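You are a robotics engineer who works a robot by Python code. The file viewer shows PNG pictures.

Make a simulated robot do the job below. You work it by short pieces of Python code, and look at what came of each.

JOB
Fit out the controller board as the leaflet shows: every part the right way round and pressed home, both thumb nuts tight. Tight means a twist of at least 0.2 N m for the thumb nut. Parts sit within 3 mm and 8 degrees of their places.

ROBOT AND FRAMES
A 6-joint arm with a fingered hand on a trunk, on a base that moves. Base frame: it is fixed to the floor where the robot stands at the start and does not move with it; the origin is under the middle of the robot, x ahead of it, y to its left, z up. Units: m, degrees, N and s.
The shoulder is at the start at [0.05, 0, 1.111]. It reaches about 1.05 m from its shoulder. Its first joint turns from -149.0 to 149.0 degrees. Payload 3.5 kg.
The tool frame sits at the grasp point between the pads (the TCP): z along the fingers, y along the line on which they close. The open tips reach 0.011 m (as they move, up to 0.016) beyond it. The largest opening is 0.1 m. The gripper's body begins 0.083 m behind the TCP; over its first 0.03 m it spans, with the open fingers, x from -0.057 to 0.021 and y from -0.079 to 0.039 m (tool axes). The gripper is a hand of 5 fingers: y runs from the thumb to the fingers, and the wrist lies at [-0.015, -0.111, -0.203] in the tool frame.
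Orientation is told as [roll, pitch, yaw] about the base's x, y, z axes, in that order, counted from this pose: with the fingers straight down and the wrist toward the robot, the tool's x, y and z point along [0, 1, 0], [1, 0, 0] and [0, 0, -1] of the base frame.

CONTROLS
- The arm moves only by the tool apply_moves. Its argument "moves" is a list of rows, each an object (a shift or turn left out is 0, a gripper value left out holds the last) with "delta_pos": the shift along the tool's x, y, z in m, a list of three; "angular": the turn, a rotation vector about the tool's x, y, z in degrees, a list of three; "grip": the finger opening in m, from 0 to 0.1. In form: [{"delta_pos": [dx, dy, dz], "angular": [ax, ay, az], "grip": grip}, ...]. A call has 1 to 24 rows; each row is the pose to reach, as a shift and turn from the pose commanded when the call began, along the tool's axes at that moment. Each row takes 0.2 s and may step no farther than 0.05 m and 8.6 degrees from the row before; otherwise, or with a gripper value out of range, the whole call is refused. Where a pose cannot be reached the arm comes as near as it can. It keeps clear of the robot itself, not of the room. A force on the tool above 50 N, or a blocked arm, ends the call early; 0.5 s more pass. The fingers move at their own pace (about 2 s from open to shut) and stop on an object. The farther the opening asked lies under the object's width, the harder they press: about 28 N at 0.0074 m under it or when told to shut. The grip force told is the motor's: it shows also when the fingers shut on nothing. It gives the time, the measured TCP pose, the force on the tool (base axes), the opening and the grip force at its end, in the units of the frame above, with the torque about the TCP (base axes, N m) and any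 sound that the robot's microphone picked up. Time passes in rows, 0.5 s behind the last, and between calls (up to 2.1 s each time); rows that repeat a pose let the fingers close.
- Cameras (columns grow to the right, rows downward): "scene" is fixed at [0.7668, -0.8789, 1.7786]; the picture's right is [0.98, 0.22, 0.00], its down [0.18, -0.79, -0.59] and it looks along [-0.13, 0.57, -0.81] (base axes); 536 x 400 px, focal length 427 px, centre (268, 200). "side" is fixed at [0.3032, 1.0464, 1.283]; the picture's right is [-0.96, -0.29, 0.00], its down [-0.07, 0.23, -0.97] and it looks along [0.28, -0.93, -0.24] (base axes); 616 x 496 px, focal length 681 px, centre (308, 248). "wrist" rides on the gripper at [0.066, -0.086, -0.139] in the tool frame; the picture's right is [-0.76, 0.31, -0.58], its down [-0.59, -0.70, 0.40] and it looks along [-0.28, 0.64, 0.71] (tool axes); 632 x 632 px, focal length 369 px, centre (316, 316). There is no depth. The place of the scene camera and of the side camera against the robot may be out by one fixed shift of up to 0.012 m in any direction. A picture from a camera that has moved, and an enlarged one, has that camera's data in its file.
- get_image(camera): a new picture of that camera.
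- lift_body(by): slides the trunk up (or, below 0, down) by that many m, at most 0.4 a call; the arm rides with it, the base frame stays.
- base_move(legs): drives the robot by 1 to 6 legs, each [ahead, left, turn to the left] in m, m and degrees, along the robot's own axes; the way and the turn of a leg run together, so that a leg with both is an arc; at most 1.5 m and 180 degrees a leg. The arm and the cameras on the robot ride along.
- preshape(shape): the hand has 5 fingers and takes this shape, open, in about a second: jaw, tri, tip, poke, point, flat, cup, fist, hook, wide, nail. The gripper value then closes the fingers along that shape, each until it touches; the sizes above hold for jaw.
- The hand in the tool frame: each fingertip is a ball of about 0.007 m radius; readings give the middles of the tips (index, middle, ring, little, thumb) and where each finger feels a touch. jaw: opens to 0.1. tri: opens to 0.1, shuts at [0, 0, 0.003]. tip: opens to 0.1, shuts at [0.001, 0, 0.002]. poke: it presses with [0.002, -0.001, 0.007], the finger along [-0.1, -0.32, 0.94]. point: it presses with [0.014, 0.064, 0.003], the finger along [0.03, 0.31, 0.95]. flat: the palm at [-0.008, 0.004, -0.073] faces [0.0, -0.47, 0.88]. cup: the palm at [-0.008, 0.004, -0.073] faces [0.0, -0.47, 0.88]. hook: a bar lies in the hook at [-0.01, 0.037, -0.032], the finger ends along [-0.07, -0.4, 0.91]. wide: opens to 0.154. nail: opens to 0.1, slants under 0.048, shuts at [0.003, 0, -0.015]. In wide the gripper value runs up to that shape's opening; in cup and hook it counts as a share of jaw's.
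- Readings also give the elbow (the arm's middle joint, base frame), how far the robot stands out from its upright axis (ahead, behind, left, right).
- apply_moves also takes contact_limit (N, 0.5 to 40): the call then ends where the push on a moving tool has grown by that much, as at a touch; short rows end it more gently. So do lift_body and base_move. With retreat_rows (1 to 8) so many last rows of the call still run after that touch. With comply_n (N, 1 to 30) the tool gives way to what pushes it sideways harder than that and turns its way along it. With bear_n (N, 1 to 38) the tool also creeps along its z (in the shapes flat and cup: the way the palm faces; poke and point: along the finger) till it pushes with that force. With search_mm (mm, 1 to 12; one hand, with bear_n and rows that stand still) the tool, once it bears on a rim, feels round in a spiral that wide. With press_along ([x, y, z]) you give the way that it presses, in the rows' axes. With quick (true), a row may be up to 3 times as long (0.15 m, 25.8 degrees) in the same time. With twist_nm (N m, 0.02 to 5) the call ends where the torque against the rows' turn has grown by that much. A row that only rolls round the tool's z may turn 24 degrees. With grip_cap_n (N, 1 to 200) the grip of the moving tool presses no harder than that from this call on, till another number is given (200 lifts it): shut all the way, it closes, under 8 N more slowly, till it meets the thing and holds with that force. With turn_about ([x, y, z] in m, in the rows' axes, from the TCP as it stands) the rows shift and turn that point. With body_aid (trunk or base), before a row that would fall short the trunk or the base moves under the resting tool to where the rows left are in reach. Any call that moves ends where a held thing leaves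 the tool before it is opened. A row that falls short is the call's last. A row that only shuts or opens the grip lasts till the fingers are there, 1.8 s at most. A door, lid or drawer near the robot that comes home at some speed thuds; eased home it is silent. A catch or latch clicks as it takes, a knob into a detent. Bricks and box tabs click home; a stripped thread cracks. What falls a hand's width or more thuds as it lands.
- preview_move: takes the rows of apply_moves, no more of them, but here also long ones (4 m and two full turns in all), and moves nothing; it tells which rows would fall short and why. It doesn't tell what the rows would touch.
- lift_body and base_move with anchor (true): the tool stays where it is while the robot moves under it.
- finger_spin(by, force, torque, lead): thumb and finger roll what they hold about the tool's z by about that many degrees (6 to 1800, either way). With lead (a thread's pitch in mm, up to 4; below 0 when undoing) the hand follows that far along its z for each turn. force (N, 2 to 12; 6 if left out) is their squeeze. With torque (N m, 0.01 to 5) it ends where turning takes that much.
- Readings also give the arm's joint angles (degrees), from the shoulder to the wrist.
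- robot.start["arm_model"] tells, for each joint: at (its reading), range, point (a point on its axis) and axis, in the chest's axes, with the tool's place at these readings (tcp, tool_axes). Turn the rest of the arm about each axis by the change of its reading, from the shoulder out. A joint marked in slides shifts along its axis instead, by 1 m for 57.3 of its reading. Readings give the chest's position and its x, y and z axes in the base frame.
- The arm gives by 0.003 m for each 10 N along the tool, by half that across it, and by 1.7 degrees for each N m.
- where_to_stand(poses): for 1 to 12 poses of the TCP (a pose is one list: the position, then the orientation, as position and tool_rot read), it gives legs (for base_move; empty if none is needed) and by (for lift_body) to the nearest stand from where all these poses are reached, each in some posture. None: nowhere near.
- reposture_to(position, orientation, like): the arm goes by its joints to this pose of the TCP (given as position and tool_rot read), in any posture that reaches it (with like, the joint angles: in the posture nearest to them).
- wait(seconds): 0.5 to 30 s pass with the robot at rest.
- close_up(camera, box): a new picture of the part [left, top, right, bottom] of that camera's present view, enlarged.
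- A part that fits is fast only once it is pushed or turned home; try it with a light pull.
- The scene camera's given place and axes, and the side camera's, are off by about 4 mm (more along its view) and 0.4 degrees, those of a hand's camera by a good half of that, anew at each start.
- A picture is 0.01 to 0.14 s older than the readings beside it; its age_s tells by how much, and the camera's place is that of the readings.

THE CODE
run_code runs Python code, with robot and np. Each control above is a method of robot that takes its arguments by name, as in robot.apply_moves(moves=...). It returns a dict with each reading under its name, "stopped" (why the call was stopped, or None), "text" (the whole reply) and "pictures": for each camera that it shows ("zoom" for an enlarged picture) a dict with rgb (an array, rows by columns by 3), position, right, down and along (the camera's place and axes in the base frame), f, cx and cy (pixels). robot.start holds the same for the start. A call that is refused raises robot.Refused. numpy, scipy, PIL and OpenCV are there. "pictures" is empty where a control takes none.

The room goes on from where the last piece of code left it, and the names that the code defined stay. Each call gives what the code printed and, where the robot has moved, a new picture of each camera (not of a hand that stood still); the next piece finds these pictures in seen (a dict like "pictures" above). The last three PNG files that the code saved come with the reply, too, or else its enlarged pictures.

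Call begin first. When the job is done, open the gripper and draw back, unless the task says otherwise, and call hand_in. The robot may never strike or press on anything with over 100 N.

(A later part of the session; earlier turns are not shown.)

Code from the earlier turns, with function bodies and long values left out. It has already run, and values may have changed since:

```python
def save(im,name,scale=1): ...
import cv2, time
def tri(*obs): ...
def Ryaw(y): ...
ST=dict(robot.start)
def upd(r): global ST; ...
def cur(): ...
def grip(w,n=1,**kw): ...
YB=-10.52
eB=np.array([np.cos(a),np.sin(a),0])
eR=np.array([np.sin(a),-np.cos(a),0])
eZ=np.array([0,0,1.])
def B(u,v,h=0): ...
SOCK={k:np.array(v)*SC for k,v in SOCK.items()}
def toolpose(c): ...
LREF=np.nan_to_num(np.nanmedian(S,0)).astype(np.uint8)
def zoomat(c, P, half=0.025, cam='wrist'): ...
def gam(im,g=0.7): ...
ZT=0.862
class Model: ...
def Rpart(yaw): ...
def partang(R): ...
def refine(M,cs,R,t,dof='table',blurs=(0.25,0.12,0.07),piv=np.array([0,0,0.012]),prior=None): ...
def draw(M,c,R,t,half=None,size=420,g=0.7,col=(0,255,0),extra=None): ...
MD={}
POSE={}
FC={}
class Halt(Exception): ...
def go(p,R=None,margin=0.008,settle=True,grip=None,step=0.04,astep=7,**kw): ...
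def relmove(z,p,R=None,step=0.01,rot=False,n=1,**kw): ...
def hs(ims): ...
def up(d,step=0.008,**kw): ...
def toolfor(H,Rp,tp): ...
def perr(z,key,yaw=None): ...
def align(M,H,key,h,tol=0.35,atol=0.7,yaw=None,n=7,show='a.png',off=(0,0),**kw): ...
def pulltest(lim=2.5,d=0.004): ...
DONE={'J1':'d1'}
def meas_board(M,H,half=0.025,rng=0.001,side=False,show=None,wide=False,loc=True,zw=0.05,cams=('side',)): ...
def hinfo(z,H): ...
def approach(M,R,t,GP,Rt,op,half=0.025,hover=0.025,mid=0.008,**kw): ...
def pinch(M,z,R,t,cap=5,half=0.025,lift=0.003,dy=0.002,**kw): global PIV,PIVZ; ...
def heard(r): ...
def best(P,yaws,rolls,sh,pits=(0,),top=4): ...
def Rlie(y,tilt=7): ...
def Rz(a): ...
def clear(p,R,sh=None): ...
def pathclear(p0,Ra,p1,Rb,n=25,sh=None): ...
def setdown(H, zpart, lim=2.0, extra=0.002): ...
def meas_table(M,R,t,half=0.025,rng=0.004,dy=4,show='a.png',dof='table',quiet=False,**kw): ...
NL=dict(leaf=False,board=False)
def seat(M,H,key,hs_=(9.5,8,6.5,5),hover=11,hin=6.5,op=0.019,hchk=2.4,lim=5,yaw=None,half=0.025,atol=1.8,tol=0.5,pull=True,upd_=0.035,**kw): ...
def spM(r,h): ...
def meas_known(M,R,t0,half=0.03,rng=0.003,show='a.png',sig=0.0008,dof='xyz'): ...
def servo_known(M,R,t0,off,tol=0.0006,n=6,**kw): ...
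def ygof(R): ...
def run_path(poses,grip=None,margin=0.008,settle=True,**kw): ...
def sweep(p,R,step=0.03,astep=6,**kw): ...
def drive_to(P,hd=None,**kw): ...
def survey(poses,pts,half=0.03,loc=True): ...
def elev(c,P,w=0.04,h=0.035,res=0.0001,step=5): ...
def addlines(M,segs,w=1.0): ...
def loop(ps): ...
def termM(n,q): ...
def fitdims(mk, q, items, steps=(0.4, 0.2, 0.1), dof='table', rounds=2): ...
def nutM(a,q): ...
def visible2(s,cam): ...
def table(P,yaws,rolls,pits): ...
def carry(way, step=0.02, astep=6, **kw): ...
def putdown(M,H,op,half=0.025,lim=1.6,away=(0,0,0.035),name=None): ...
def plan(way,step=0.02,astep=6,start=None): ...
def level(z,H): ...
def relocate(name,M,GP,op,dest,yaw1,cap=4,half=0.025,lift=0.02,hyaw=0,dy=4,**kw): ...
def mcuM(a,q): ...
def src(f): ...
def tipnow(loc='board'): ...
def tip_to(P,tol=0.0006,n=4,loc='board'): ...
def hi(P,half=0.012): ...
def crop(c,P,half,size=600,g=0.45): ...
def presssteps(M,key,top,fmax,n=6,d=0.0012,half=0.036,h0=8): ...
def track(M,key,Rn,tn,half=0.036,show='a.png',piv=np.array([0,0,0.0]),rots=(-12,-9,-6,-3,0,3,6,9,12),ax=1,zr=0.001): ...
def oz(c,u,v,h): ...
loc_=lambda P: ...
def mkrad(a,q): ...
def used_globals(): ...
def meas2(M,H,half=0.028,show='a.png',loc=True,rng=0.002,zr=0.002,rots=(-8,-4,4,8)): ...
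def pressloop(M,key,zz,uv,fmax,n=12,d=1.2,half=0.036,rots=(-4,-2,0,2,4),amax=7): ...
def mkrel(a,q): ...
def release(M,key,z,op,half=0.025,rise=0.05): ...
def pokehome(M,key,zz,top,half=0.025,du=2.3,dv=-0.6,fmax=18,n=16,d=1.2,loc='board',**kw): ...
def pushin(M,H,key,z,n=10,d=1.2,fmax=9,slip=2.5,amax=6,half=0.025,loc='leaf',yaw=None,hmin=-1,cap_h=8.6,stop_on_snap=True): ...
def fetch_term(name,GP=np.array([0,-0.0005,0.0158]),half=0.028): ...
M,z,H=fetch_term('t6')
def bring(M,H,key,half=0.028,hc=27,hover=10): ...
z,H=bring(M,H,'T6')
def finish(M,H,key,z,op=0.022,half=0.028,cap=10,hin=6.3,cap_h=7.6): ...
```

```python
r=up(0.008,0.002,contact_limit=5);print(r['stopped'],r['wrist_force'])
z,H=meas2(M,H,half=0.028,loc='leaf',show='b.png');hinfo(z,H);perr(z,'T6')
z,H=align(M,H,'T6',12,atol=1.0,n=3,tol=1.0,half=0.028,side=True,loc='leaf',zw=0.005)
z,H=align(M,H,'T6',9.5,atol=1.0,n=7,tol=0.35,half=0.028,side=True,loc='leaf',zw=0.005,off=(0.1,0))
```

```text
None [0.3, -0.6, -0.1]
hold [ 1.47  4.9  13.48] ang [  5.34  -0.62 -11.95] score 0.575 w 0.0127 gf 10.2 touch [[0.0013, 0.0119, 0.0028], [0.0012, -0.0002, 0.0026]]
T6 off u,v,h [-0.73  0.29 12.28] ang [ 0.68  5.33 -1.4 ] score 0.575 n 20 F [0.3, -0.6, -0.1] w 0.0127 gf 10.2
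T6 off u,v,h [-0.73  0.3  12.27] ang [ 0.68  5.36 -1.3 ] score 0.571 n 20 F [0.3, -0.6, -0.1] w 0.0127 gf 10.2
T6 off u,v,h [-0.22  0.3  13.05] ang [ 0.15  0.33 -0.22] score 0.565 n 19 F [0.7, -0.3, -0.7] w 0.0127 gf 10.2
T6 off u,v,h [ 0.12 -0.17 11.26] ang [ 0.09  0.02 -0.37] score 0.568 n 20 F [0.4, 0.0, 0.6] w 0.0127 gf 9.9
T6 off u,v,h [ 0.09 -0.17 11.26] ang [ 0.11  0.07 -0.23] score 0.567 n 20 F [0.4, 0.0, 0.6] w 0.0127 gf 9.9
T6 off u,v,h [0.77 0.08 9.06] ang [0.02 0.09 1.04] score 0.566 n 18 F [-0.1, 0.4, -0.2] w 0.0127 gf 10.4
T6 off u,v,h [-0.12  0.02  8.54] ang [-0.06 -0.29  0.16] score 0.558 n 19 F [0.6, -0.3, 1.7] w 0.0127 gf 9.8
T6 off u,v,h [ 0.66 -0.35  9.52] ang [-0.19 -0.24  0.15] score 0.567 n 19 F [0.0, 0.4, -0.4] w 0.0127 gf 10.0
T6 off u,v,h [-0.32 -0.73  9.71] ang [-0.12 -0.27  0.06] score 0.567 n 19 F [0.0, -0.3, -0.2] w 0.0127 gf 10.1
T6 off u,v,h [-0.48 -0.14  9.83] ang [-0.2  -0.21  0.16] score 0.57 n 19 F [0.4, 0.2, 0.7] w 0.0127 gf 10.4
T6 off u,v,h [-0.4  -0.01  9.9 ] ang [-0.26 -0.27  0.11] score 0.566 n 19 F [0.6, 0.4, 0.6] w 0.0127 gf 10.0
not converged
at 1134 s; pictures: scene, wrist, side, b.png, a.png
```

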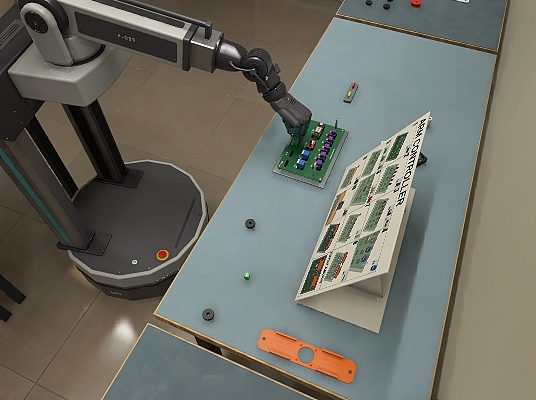

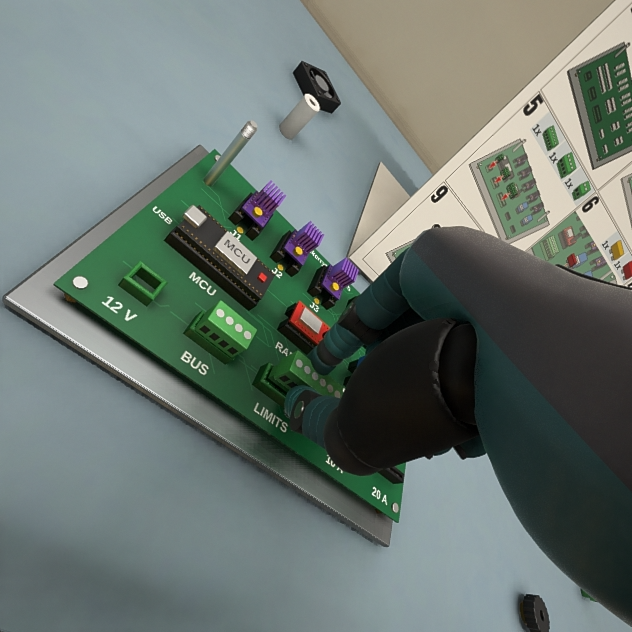

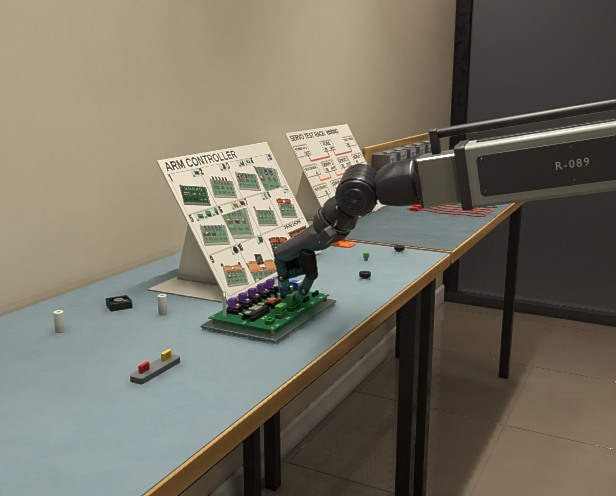

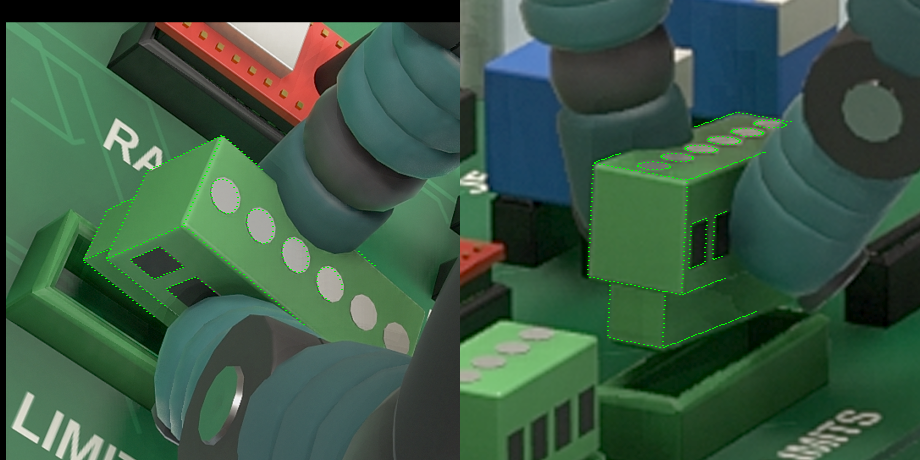

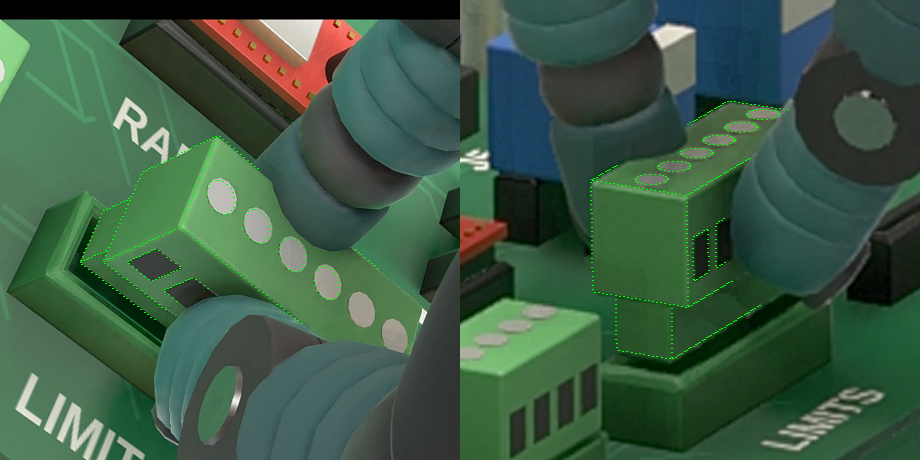

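```python
def pushin(M,H,key,z,n=10,d=1.2,fmax=9,slip=2.5,amax=6,half=0.025,loc='leaf',yaw=None,hmin=-1,cap_h=8.6,stop_on_snap=True):
    z0=H[1][2];b,an=perr(z,key,yaw);snap=False
    for i in range(n):
        p,Rt=toolpose(z);Rn,tn=z['part'];F=np.array(ST.get('mean force',[0,0,0]));Fl=np.array([F@eR,F@eB]);dd=d
        if b[2]>cap_h+1: e=-0.7*b[:2]
        else:
            e=-0.6*b[:2]+0.35*np.sign(Fl)*(abs(Fl)-0.4).clip(0)
            if abs(Fl).max()>1.5: dd=d*0.5
        r=relmove(z,p+(eR*e[0]+eB*e[1]-eZ*dd)/1000,contact_limit=6,step=0.0015,n=2)
        z,H=meas_board(M,H,half=half,side=True,loc=loc,zw=0.003,rng=0.001,wide=True,show='a.png')
        globals()['PIVZ']=(H[1]+H[0]@PIV)[2]
        print('   meanF',r.get('mean force'),'hold',(H[1]*1000).round(2),heard(r));b,an=perr(z,key,yaw)
        if heard(r):
            snap=True
            if stop_on_snap: break
        if r['stopped'] or r['mean force'][2]>fmax or (z0-H[1][2])*1000>slip or abs(an).max()>amax or b[2]<hmin or abs(b[:2]).max()>1.3: break
    return snap,z,H
ok,z,H=pushin(M,H,'T6',z,n=12,d=1.0,fmax=8,amax=6,cap_h=7.6,half=0.028);print(ok)
```

```text
T6 off u,v,h [-0.4  -0.01  9.9 ] ang [-0.26 -0.27  0.11] score 0.566 n 19 F [0.6, 0.4, 0.6] w 0.0127 gf 10.0
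   meanF [0.46, 0.15, -0.3] hold [ 1.24  4.89 13.39] 
T6 off u,v,h [ 0.41 -0.51  8.43] ang [ 0.09 -0.23  0.16] score 0.556 n 19 F [-0.1, 0.9, 0.3] w 0.0127 gf 9.7
   meanF [0.02, -0.01, 0.17] hold [ 1.27  4.65 13.29] 
T6 off u,v,h [ 0.3  -0.23  7.81] ang [-0.57 -0.52 -0.05] score 0.556 n 19 F [0.4, 1.4, 0.2] w 0.0127 gf 9.8
   meanF [-0.99, 1.19, 0.6] hold [ 1.08  4.63 13.28] 
T6 off u,v,h [0.32 0.08 7.46] ang [-0.77 -1.54  0.19] score 0.56 n 19 F [-1.0, -0.1, 0.0] w 0.0127 gf 9.9
   meanF [-0.42, -0.19, 0.06] hold [ 1.    4.36 13.35] 
T6 off u,v,h [-0.29 -0.17  6.57] ang [-1.6  -1.03 -0.03] score 0.537 n 17 F [-0.3, -0.4, 0.0] w 0.0127 gf 9.8
   meanF [-0.34, 0.16, -0.7] hold [ 1.33  4.44 13.32] 
T6 off u,v,h [ 0.04 -0.67  5.2 ] ang [-1.24  0.    0.25] score 0.52 n 19 F [0.1, 0.2, -0.5] w 0.0127 gf 9.9
   meanF [-0.21, 0.58, -0.49] hold [ 1.17  4.74 13.26] 
T6 off u,v,h [ 0.08 -0.03  4.51] ang [-1.04  0.58  0.8 ] score 0.508 n 18 F [-0.3, 1.2, 0.2] w 0.0127 gf 10.4
   meanF [-1.56, 1.13, 0.62] hold [ 0.84  4.3  13.12] 
T6 off u,v,h [ 0.13 -0.16  3.83] ang [-2.16 -1.05  0.04] score 0.509 n 18 F [-1.4, 0.4, 1.4] w 0.0126 gf 10.0
   meanF [-0.1, 0.67, 0.39] hold [ 1.07  4.68 13.19] 
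T6 off u,v,h [ 0.15 -0.13  3.1 ] ang [-1.36 -0.07  0.59] score 0.495 n 17 F [0.0, 0.3, 0.5] w 0.0126 gf 10.1
   meanF [-0.82, 0.45, 0.27] hold [ 1.23  4.64 13.25] 
T6 off u,v,h [0.14 0.09 2.32] ang [-0.93  0.04  0.25] score 0.466 n 17 F [-1.1, 1.4, 0.6] w 0.0126 gf 10.1
   meanF [-1.17, -0.93, 1.48] hold [ 0.94  4.76 13.17] 
T6 off u,v,h [-0.09  0.12  2.18] ang [-0.46 -0.09 -0.07] score 0.461 n 17 F [-1.5, -0.3, 1.6] w 0.0126 gf 10.2
   meanF [-0.26, -0.12, 4.38] hold [ 1.15  4.8  12.74] heard: snap
T6 off u,v,h [-0.17 -0.24  2.41] ang [-0.42  0.13  0.21] score 0.495 n 17 F [-0.7, -0.4, 4.7] w 0.0126 gf 10.7
True
at 1143 s; pictures: scene, wrist, side, a.png
```

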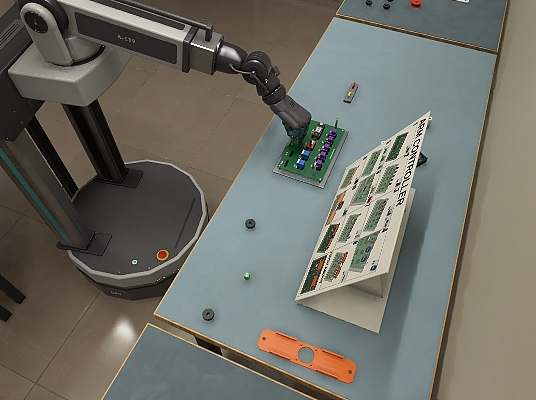

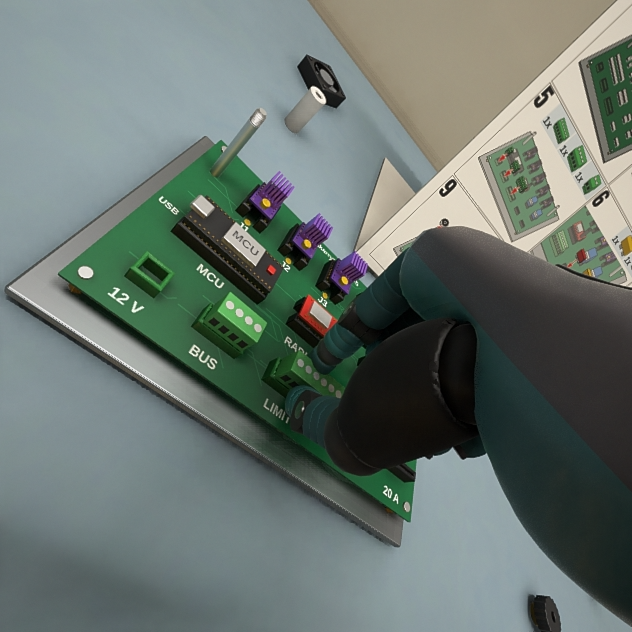

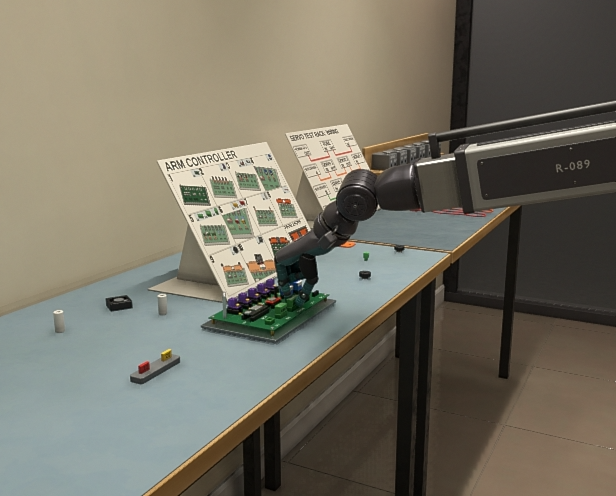

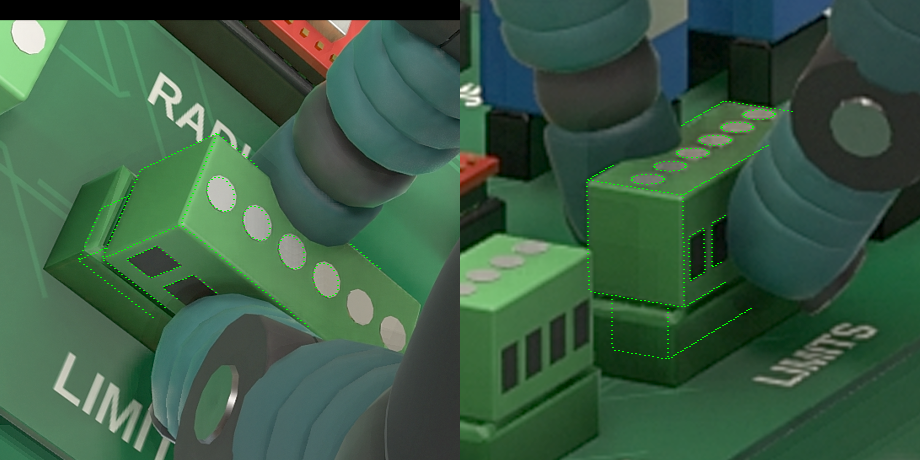

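```python
def letgo(M,H,key,op,half=0.028):
    F=ST['mean force'];p,Rt=cur();go(p+np.array(F)*[0.0003,0.0003,0.0004],margin=-1);print(ST['wrist_force'])
    pulltest(lim=3,d=0.004)
    z,H=meas_board(M,H,half=half,side=True,loc='leaf',zw=0.003,wide=True);perr(z,key);globals().update(z=z,H=H)
    zz=release(M,key,z,op,half=half);DONE[key]=zz['part'];return zz
zz=letgo(M,H,'T6',0.028)
import shutil;shutil.copy('a.png','b.png')
M,z,H=fetch_term('t2',half=0.022)
```

```text
[-1.7, 1.0, 2.2]
pull [0.6611, -0.0327, 0.898] [-2.2, -1.9, -0.9] stopped in row 4: the force on the tool changed by as much as was asked; the commanded pose now lies on the row's line, as far along as the tool got []
T6 off u,v,h [-0.17 -0.29  2.43] ang [-0.56  0.11  0.21] score 0.493 n 17 F [-2.2, -1.9, -0.9] w 0.0125 gf 9.7
open 0.0292 None 
T6 off u,v,h [-0.09  0.11  2.41] ang [0.92 0.05 0.14] score 0.58 n 13 F [-0.4, 0.6, -0.5] w 0.0292 gf 0.1
table fit [ 0.628  -0.4631  0.862 ] yaw -0.42 score 0.572 n 0 corr [0. 0. 0.]
servo rest [-0.77 -0.31  0.47]
servo rest [-0.38  0.5  -0.59]
[ 0.6288 -0.4638  0.862 ] [ 0.      0.     -0.3129] 0.5251988872460495 None
hold [-0.51  1.26 15.11] ang [0.2  0.04 3.42] score 0.546 w 0.0068 gf 4.0 touch [[0.0004, 0.0073, 0.0027], [-0.0003, -0.0053, 0.0031]]
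hold [-0.    1.27 15.12] ang [ 0.57 -0.58  1.44] score 0.537 w 0.0064 gf 4.9 touch [[0.0007, 0.0062, 0.0027], [0.0012, -0.0054, 0.0024]]
at 1167 s; pictures: scene, wrist, side, b.png, c.png, a.png
```

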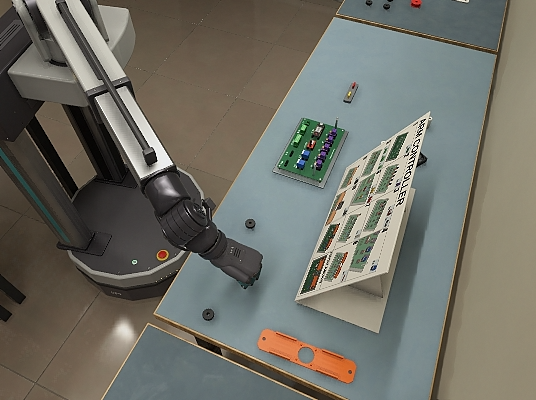

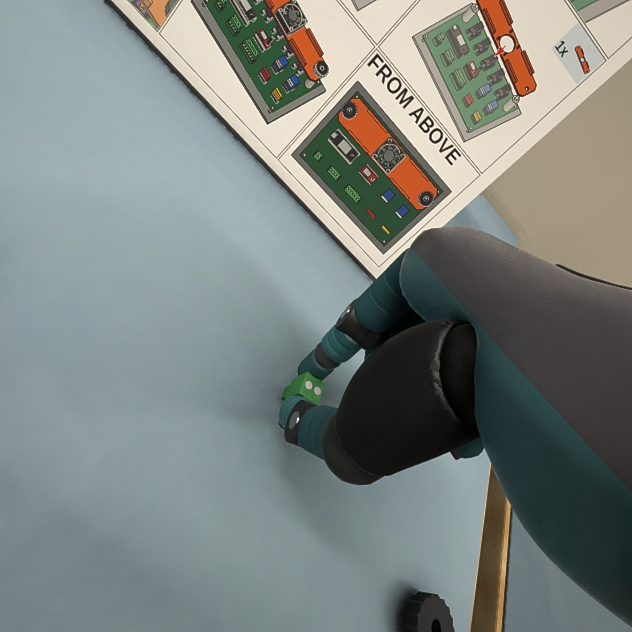

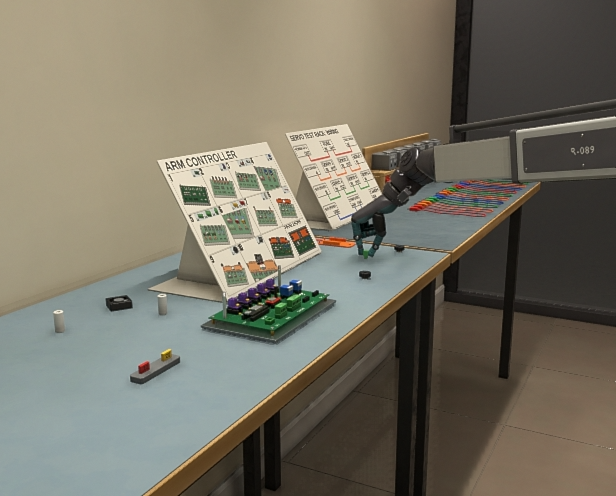

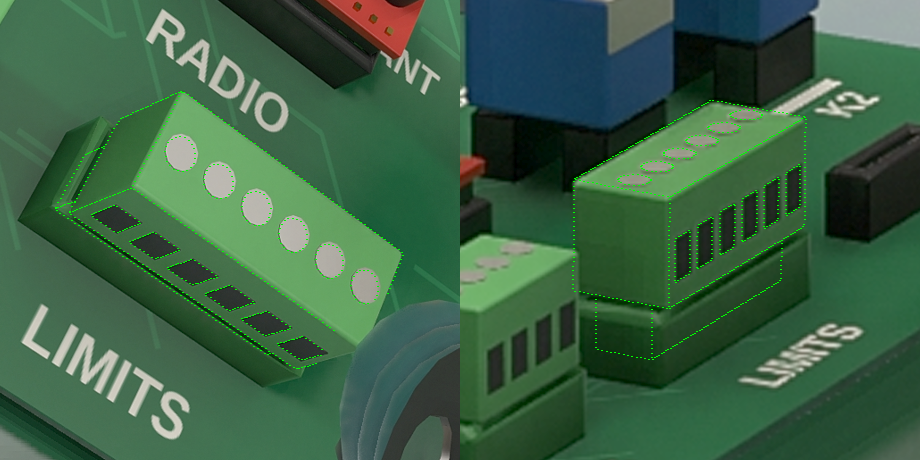

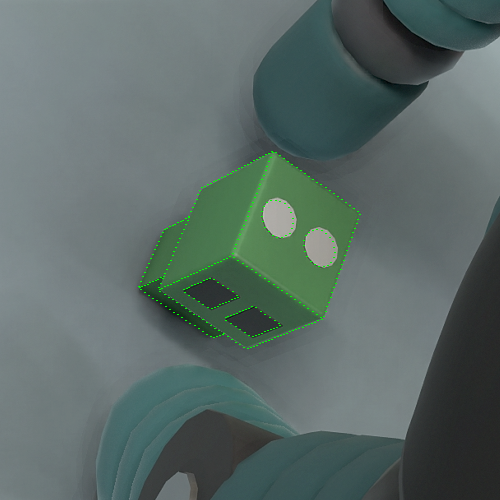

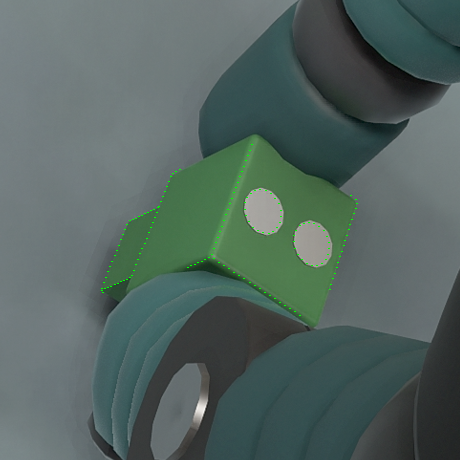

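```python
z,H=bring(M,H,'T2',half=0.022,hc=33)
```

```text
hold [ 0.04  1.29 15.1 ] ang [ 0.72 -0.78 -7.94] score 0.571 w 0.0064 gf 4.4 touch [[0.0011, 0.0073, 0.0028], [0.0011, -0.0046, 0.0037]]
hold [ 0.4   0.82 14.14] ang [ 0.07  1.01 -9.92] score 0.537 w 0.0068 gf 4.7 touch [[0.0012, 0.0061, 0.002], [0.0005, -0.0051, 0.0035]]
T2 off u,v,h [-0.13 -1.2  18.75] ang [-1.01  0.06  0.6 ] score 0.537 n 11 F [-0.5, 0.3, 0.0] w 0.0068 gf 4.7
T2 off u,v,h [-0.13 -1.17 18.76] ang [-0.95  0.    0.5 ] score 0.534 n 11 F [-0.5, 0.3, 0.0] w 0.0068 gf 4.7
T2 off u,v,h [-0.24 -0.49  9.04] ang [-1.21 -0.04  0.4 ] score 0.587 n 10 F [0.1, -0.3, -0.6] w 0.0068 gf 4.4
T2 off u,v,h [-0.22  0.26  9.85] ang [-1.08 -0.    0.3 ] score 0.562 n 10 F [-0.2, 0.3, -0.2] w 0.0068 gf 4.4
at 1179 s; pictures: scene, wrist, side, b.png, a.png
```

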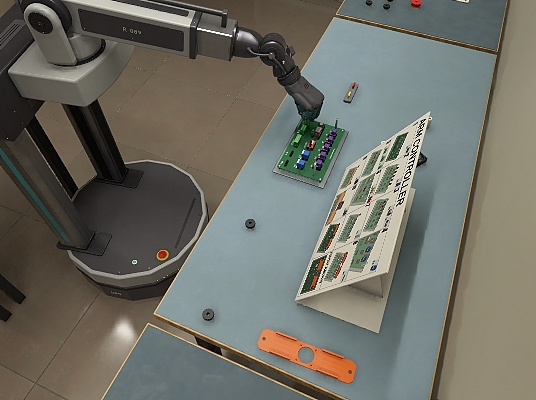

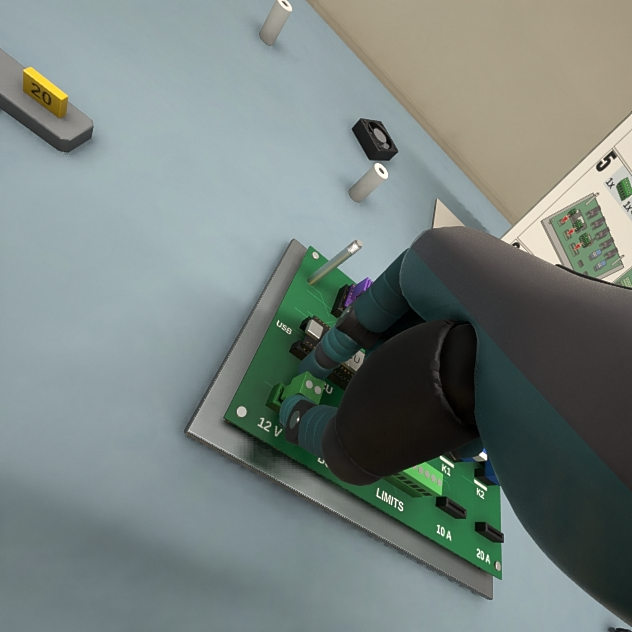

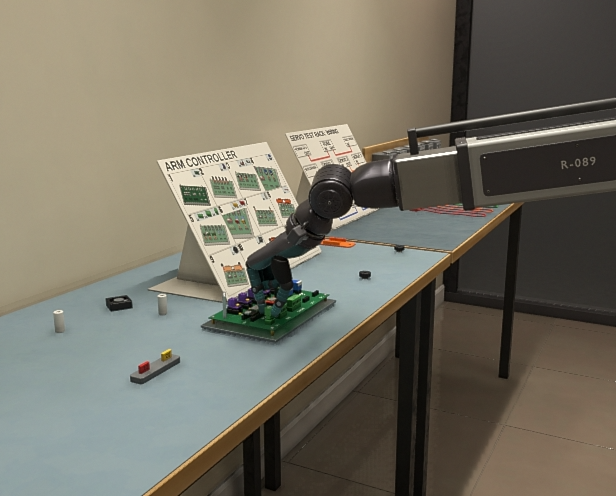

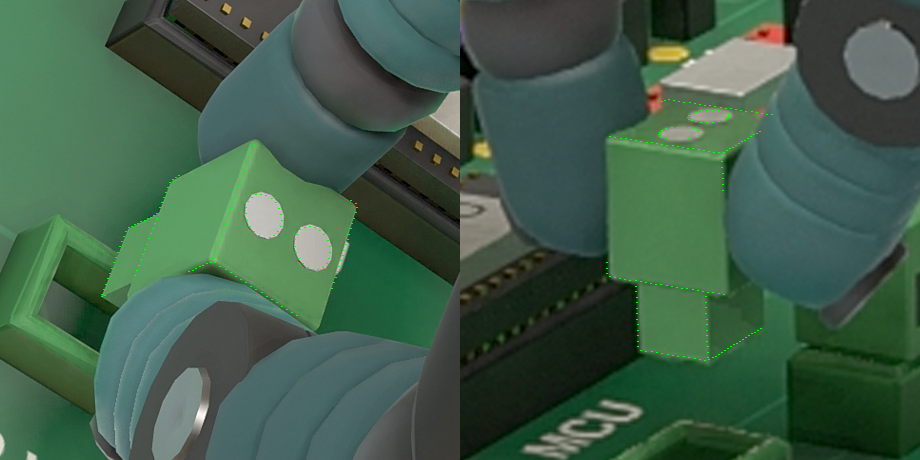

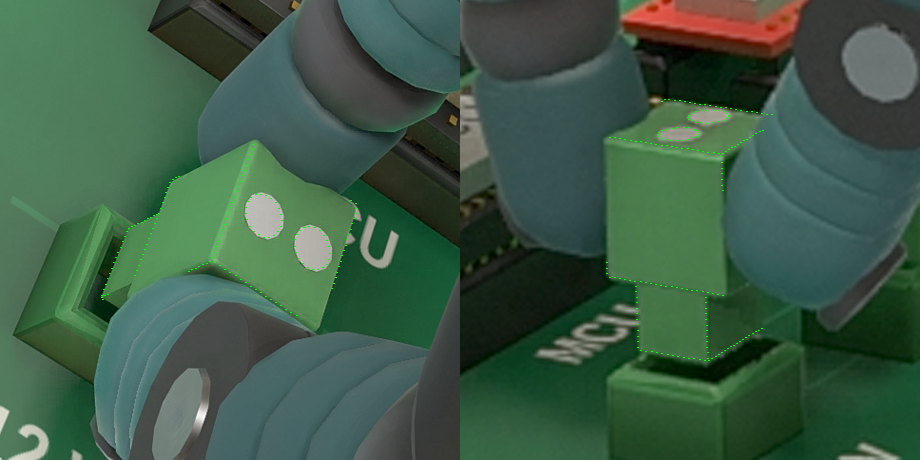

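```python
ok,z,H=pushin(M,H,'T2',z,n=10,d=1.0,fmax=3.2,amax=7,cap_h=7.6,half=0.022,hmin=5.5)
b,an=perr(z,'T2')
if not ok and b[2]<6:
    grip(0.0,2,grip_cap_n=8)
    z,H=meas_board(M,H,half=0.022,side=True,loc='leaf',zw=0.003,wide=True);hinfo(z,H)
    ok,z,H=pushin(M,H,'T2',z,n=9,d=1.0,fmax=8,amax=7,cap_h=7.6,half=0.022,slip=2)
print(ok)
if ok: zz=letgo(M,H,'T2',0.023,half=0.022)
```

```text
T2 off u,v,h [-0.22  0.26  9.85] ang [-1.08 -0.    0.3 ] score 0.562 n 10 F [-0.2, 0.3, -0.2] w 0.0068 gf 4.4
   meanF [0.21, 0.02, 0.38] hold [ 0.41  0.76 14.03] 
T2 off u,v,h [ 0.36 -0.3   8.22] ang [-1.03 -0.14  0.25] score 0.565 n 10 F [0.9, 0.3, 0.1] w 0.0068 gf 4.7
   meanF [-1.07, 0.02, 0.39] hold [ 0.21  0.01 13.93] 
T2 off u,v,h [0.06 0.03 7.64] ang [-3.28 -1.54 -0.13] score 0.546 n 10 F [-1.3, -0.8, 0.2] w 0.0073 gf 4.4
   meanF [-0.15, -0.01, -0.1] hold [ 0.54  0.25 13.97] 
T2 off u,v,h [-0.79 -0.27  7.71] ang [-2.33 -0.04 -0.66] score 0.533 n 10 F [-0.5, -0.1, 0.3] w 0.0071 gf 3.7
   meanF [-0.06, 0.47, 0.33] hold [ 1.07  0.49 13.94] 
T2 off u,v,h [-0.1  -0.04  6.85] ang [-1.68  2.02 -0.15] score 0.555 n 10 F [0.1, -0.1, 0.2] w 0.0071 gf 4.8
   meanF [-1.09, 0.04, 0.43] hold [ 0.17  0.22 14.08] 
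T2 off u,v,h [0.05 0.05 5.38] ang [-1.87 -0.44  0.86] score 0.537 n 10 F [-0.2, -0.6, 0.2] w 0.0068 gf 4.6
T2 off u,v,h [0.05 0.05 5.38] ang [-1.87 -0.44  0.86] score 0.537 n 10 F [-0.2, -0.6, 0.2] w 0.0068 gf 4.6
hold [ 0.39  0.37 13.8 ] ang [  0.27   3.05 -10.5 ] score 0.54 w 0.0077 gf 8.5 touch [[0.0012, 0.0068, 0.0034], [0.0008, -0.0053, 0.0037]]
T2 off u,v,h [ 0.03 -0.07  5.56] ang [-3.05  0.27  0.01] score 0.54 n 10 F [-1.6, 0.9, 0.7] w 0.0077 gf 8.5
   meanF [-1.04, 0.27, 0.52] hold [ 0.25  0.44 13.72] 
T2 off u,v,h [0.2  0.03 5.14] ang [-2.61 -0.7   0.06] score 0.512 n 10 F [-1.3, 0.4, 0.8] w 0.0077 gf 8.1
   meanF [-1.96, 0.08, 0.2] hold [-0.03  0.44 13.78] 
T2 off u,v,h [0.38 0.12 4.58] ang [-2.55 -1.52  0.33] score 0.495 n 10 F [-1.3, -0.4, 1.2] w 0.0076 gf 7.8
   meanF [0.18, 0.03, -0.25] hold [-0.85  0.64 14.13] 
T2 off u,v,h [ 0.82 -0.65  2.91] ang [-2.78 -3.42 -0.71] score 0.486 n 10 F [0.5, -0.4, -0.1] w 0.0076 gf 8.3
   meanF [-0.47, 0.03, -0.04] hold [-0.32  0.39 13.93] 
T2 off u,v,h [ 0.21 -0.45  2.37] ang [-3.15 -2.06 -0.34] score 0.474 n 9 F [0.8, 0.2, -0.1] w 0.0076 gf 7.9
   meanF [-1.46, 0.02, 1.16] hold [-0.34 -0.21 13.89] 
T2 off u,v,h [ 0.22 -0.93  2.21] ang [-4.68 -1.42  0.13] score 0.467 n 9 F [-1.1, 0.6, 2.3] w 0.0075 gf 8.3
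   meanF [-2.46, -1.1, 3.82] hold [-0.65  0.18 13.41] heard: snap
T2 off u,v,h [ 0.19 -0.91  2.4 ] ang [-2.53 -1.43 -0.27] score 0.488 n 9 F [-1.7, -1.3, 3.5] w 0.0074 gf 7.9
True
[-0.2, 0.0, 2.3]
pull [0.6798, 0.0474, 0.8995] [0.65, 0.53, -4.62] stopped in row 7: the force on the tool changed by as much as was asked; the commanded pose now lies on the row's line, as far along as the tool got []
T2 off u,v,h [ 0.07 -0.8   2.56] ang [-2.02 -1.31 -0.49] score 0.474 n 9 F [1.2, 1.5, -1.2] w 0.007 gf 7.7
open 0.0257 None 
T2 off u,v,h [-0.08 -0.03  2.31] ang [ 0.23 -0.05  0.23] score 0.556 n 8 F [0.6, 0.5, 0.7] w 0.0257 gf 0.1
at 1197 s; pictures: scene, wrist, side, a.png
```

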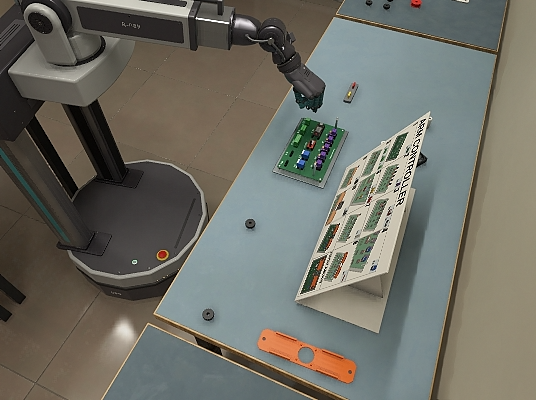

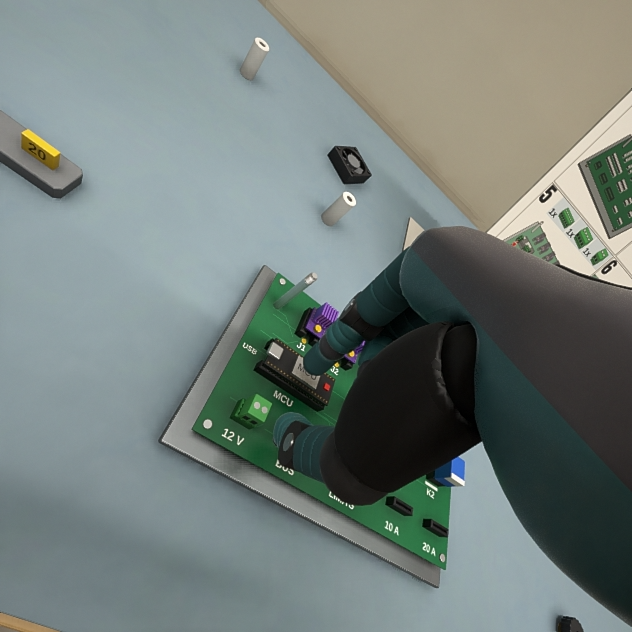

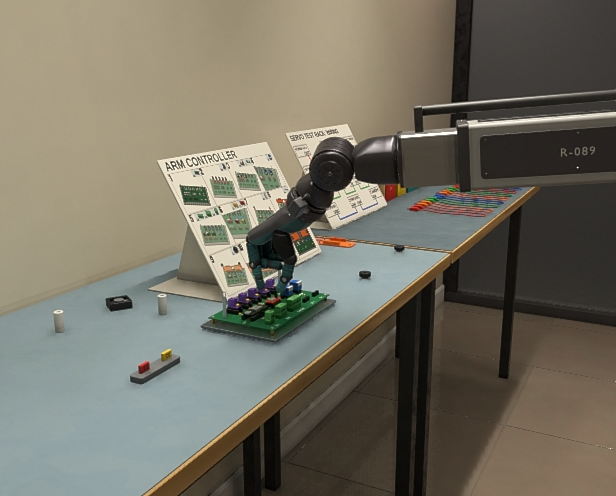

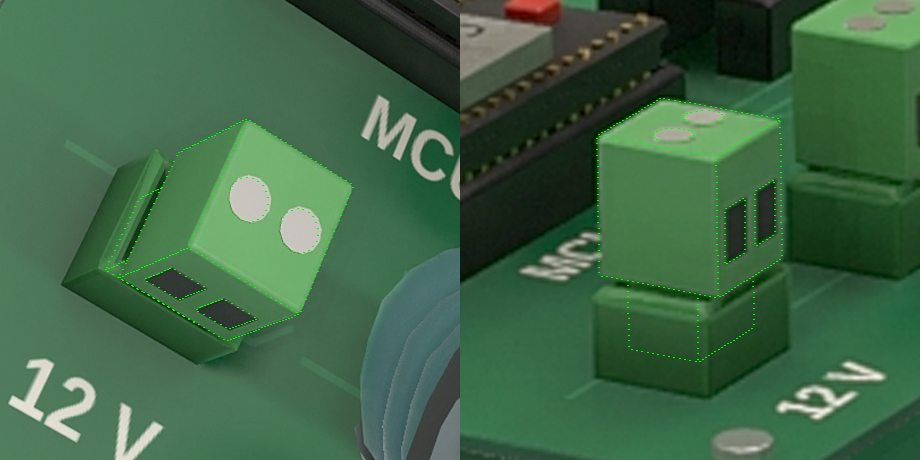

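```python
Pf=np.array([0.79,0.237,ZT+0.003]);PV={}
up(0.015)
ps=[(Pf+[-0.01,-0.05,0.075],Ryaw(-15)),(Pf+[0.02,-0.03,0.075],Ryaw(25)),(Pf+[-0.05,-0.02,0.075],Ryaw(-55))]
survey(ps,{'f':Pf},half=0.055)
save(hs([gam(q['rgb'],0.8) for q in PV['f']]),'a.png')
q=zoomat(FC['side'],Pf+[0,0,0.008],0.03,'side');save(gam(q['rgb'],0.8),'b.png')
def leafcrop(x0,y0,x1,y1,f=3): return cv2.resize(LREF[y0:y1,x0:x1],None,fx=f,fy=f,interpolation=cv2.INTER_CUBIC)
save(LREF,'c.png');print(LREF.shape)
```

```text
locate n 3 3 res 0.034 rot [ 0.01   -0.0127  0.0111] mm [ 1.6718 -1.1798  0.2283]
locate: few 0
locate n 33 35 res 0.067 rot [-0.0109  0.187  -0.0667] mm [-0.7227 -0.7664 -0.5262]
(750, 1050, 3)
at 1205 s; pictures: scene, wrist, side, a.png, b.png, c.png
```

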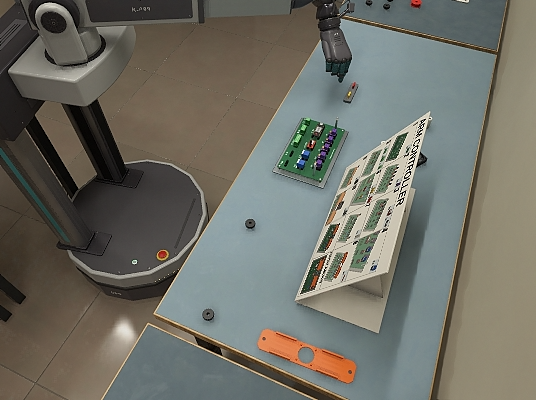

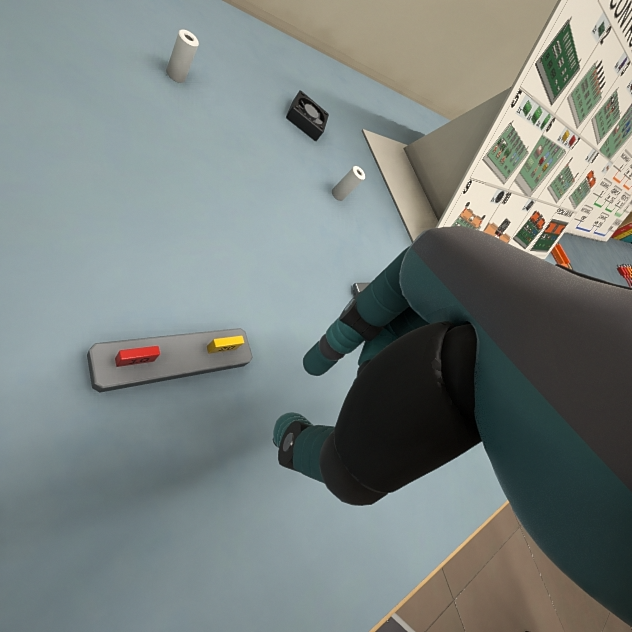

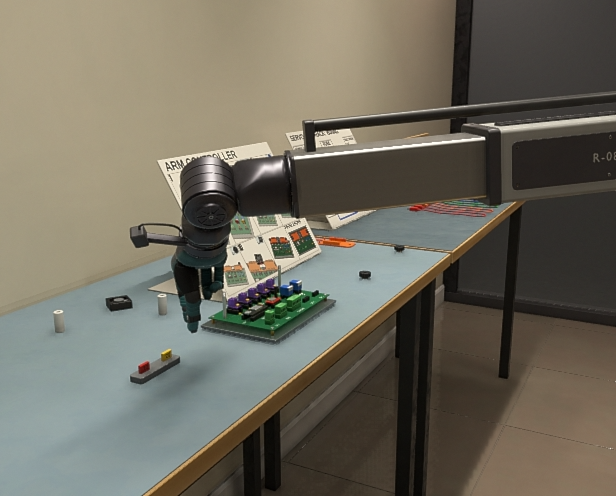

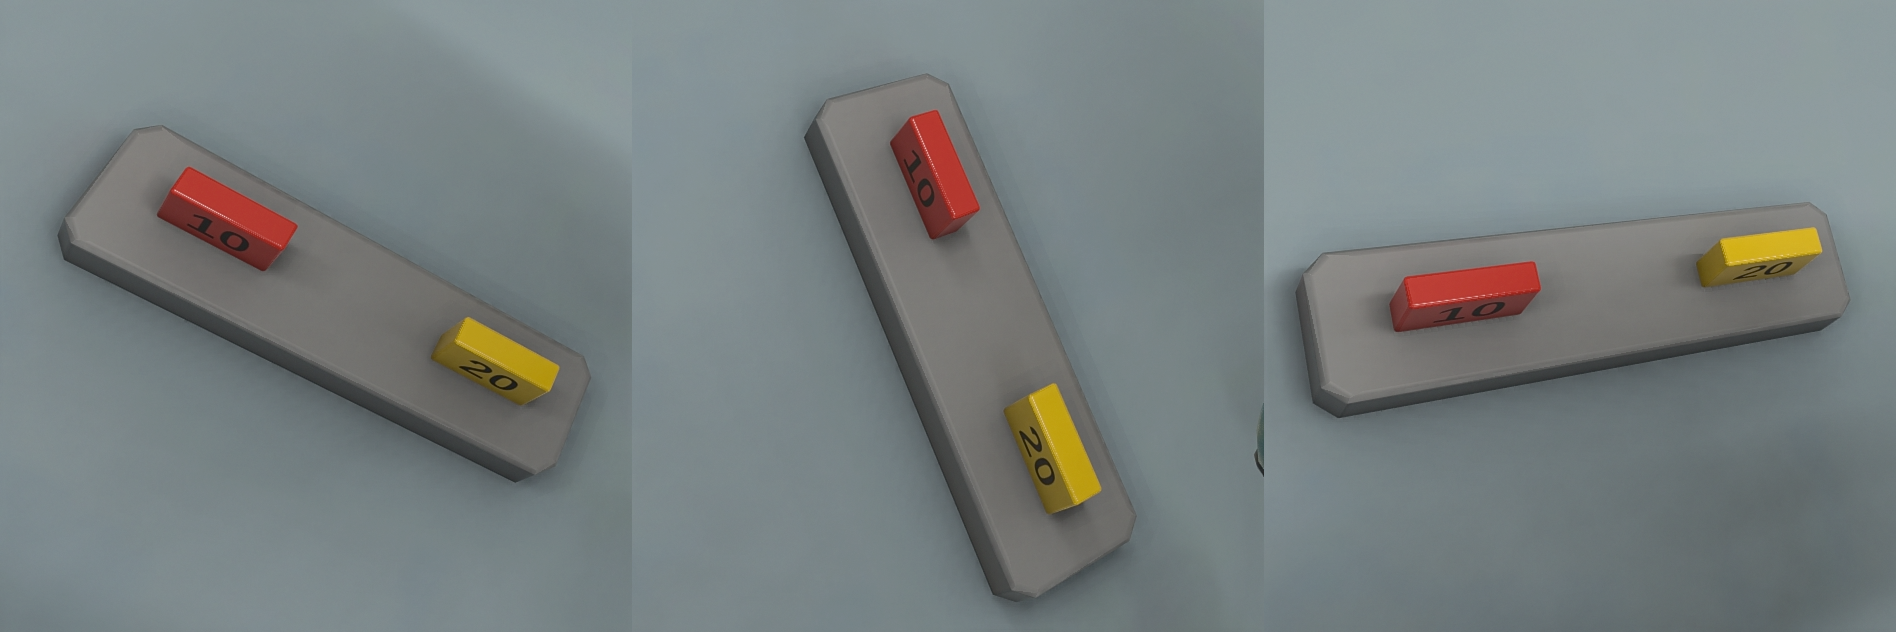

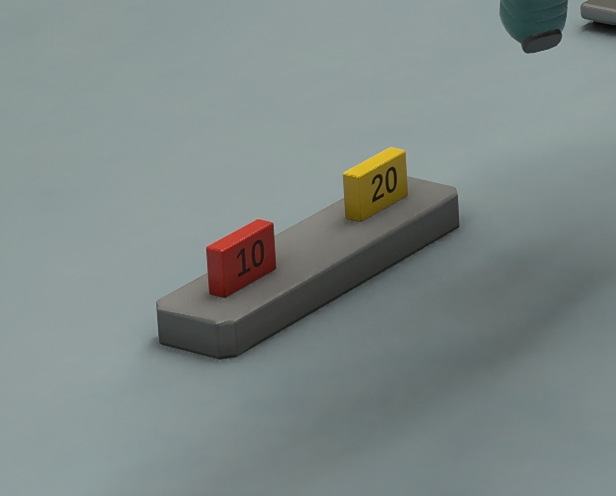

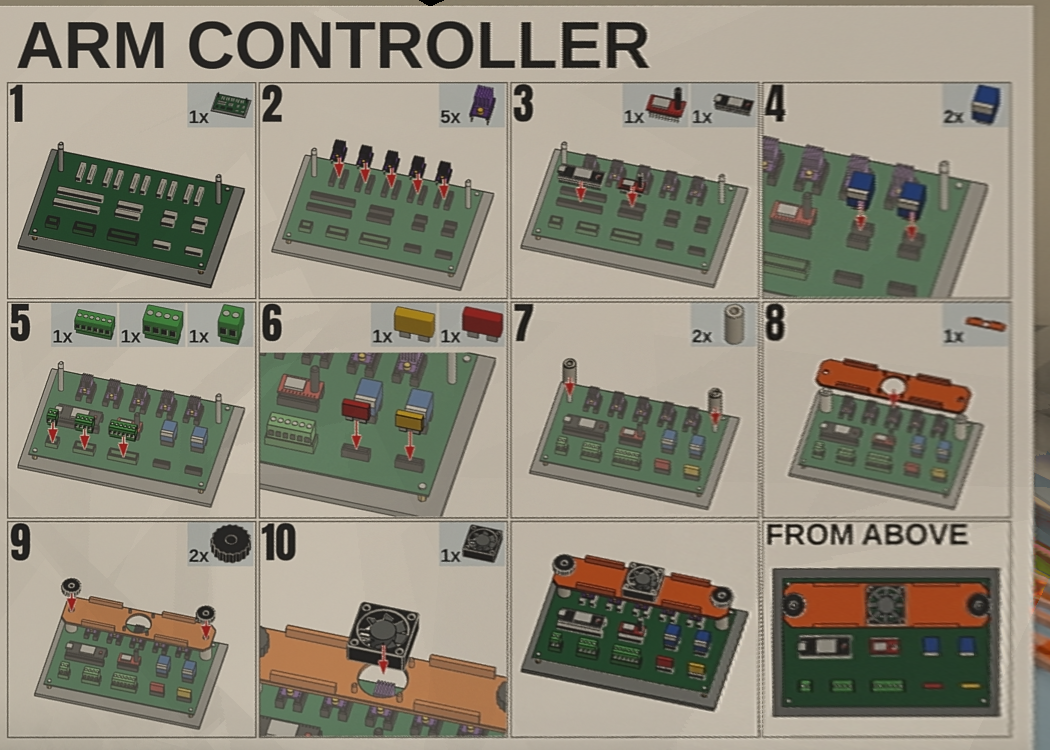

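```python
VV=PV['f']
for q in VV: q['caps']=[]
cor={'r_bL':[(188,167),(938-632,110),(1405-1264,277)],'r_bR':[(297,225),(979-632,210),(1535-1264,262)],'r_fL':[(172,189),(909-632,116),(1410-1264,305)],'r_botL':[(157,214),(890-632,141),(1396-1264,331)],
'y_bL':[(467,317),(1057-632,383),(1722-1264,239)],'y_bR':[(559,366),(1101-632,488),(1817-1264,227)],'y_botL':[(431,356),(1004-632,409),(1704-1264,287)],'hold':[(77,243),(817-632,122),(1346-1264,400)]}
PP={}
for k,v in cor.items():
    P,e=tri(*[(c,u,w) for c,(u,w) in zip(VV,v)]);PP[k]=P;print(k,P,((P[2]-ZT)*1000).round(1),e*1000)
for k in 'ry':
    d=PP[k+'_bR']-PP[k+'_bL'];print(k,np.linalg.norm(d),np.degrees(np.arctan2(d[1],d[0]))+90)
print(np.linalg.norm(PP['r_bL']-PP['r_fL']))
save(leafcrop(360,300,510,350,6),'a.png')
```

```text
r_bL [0.7997 0.2662 0.8853] 23.3 [0.283  0.2412 0.217 ]
r_bR [0.7962 0.2481 0.8853] 23.3 [0.2408 0.3888 0.21  ]
r_fL [0.7951 0.2672 0.8858] 23.8 [0.4494 0.6244 0.41  ]
r_botL [0.7949 0.2671 0.8743] 12.3 [0.3127 0.3913 0.2066]
y_bL [0.7905 0.2174 0.8857] 23.7 [0.1884 0.1483 0.1459]
y_bR [0.7869 0.1998 0.8865] 24.5 [0.1962 0.3534 0.2911]
y_botL [0.7858 0.2185 0.8745] 12.5 [0.2927 0.3229 0.0796]
hold [0.7877 0.276  0.8712] 9.2 [0.6454 0.655  0.3921]
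r 0.018402841770718634 -10.921023118001344
y 0.018053711106036038 -11.551738325019784
0.004740570560079482
at 1205 s; pictures: a.png
```

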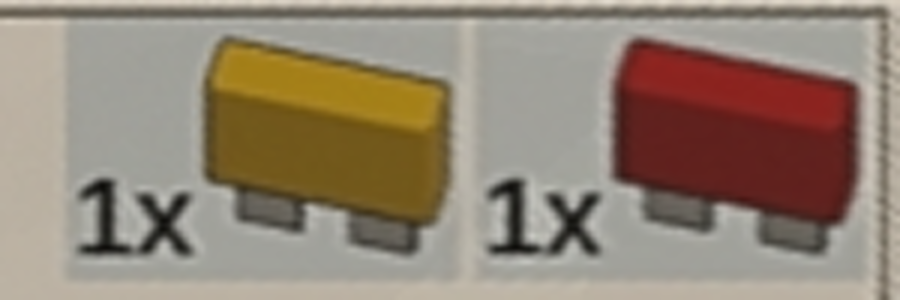

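```python
def mkfuse(a,q,blades=False):
    hu,hv,z1=q
    bx=[(-hu,hu,-hv,hv,6.5,z1)]
    if blades: bx+=[(-7,-2,-0.4,0.4,0,6.5,0.7),(2,7,-0.4,0.4,0,6.5,0.7)]
    return Model(bx,step=0.4)
qs=zoomat(FC['side'],Pf+[0,0,0.008],0.03,'side');qs['caps']=[]
Mf=mkfuse(0,[9.4,2.45,18.5]);ims=[]
for k in 'ry':
    R_=Rpart(-11.2);t_=(PP[k+'_bL']+PP[k+'_bR'])/2-R_@[0,0.0024,0.0185]
    R_,t_,s=refine(Mf,[VV[0],VV[2],qs],R_,t_,'all',blurs=(0.5,0.25,0.12));print(k,t_,(t_[2]-ZT)*1000,partang(R_),s);POSE['f'+k]=(Rpart(partang(R_)[2]),t_)
    ims+=[draw(Mf,c,R_,t_,size=330,half=15) for c in (VV[0],VV[2],qs)]
save(np.vstack([hs(ims[:3]),hs(ims[3:])]),'a.png')
items=[[0,c,*POSE['f'+k]] for k in 'ry' for c in VV]
qf=fitdims(mkfuse,[9.4,2.45,18.5],items,steps=(0.2,0.1))
P,e=tri((VV[0],77,243),(VV[2],1346-1264,400),(qs,232,323));print((P[2]-ZT)*1000,e)
```

```text
r [0.7961 0.2572 0.8655] 3.5247444165431574 [ -0.1289   0.3966 -10.06  ] 0.7073067178868878
y [0.7871 0.2082 0.8656] 3.6290032969497066 [ 0.2106 -0.4462 -9.7475] 0.6476730726223462
[ 9.4   2.45 18.4 ] 0.693
[ 9.4   2.45 18.4 ] 0.691
8.639109700546154 [0.0004 0.0003 0.0002]
at 1205 s; pictures: a.png
```

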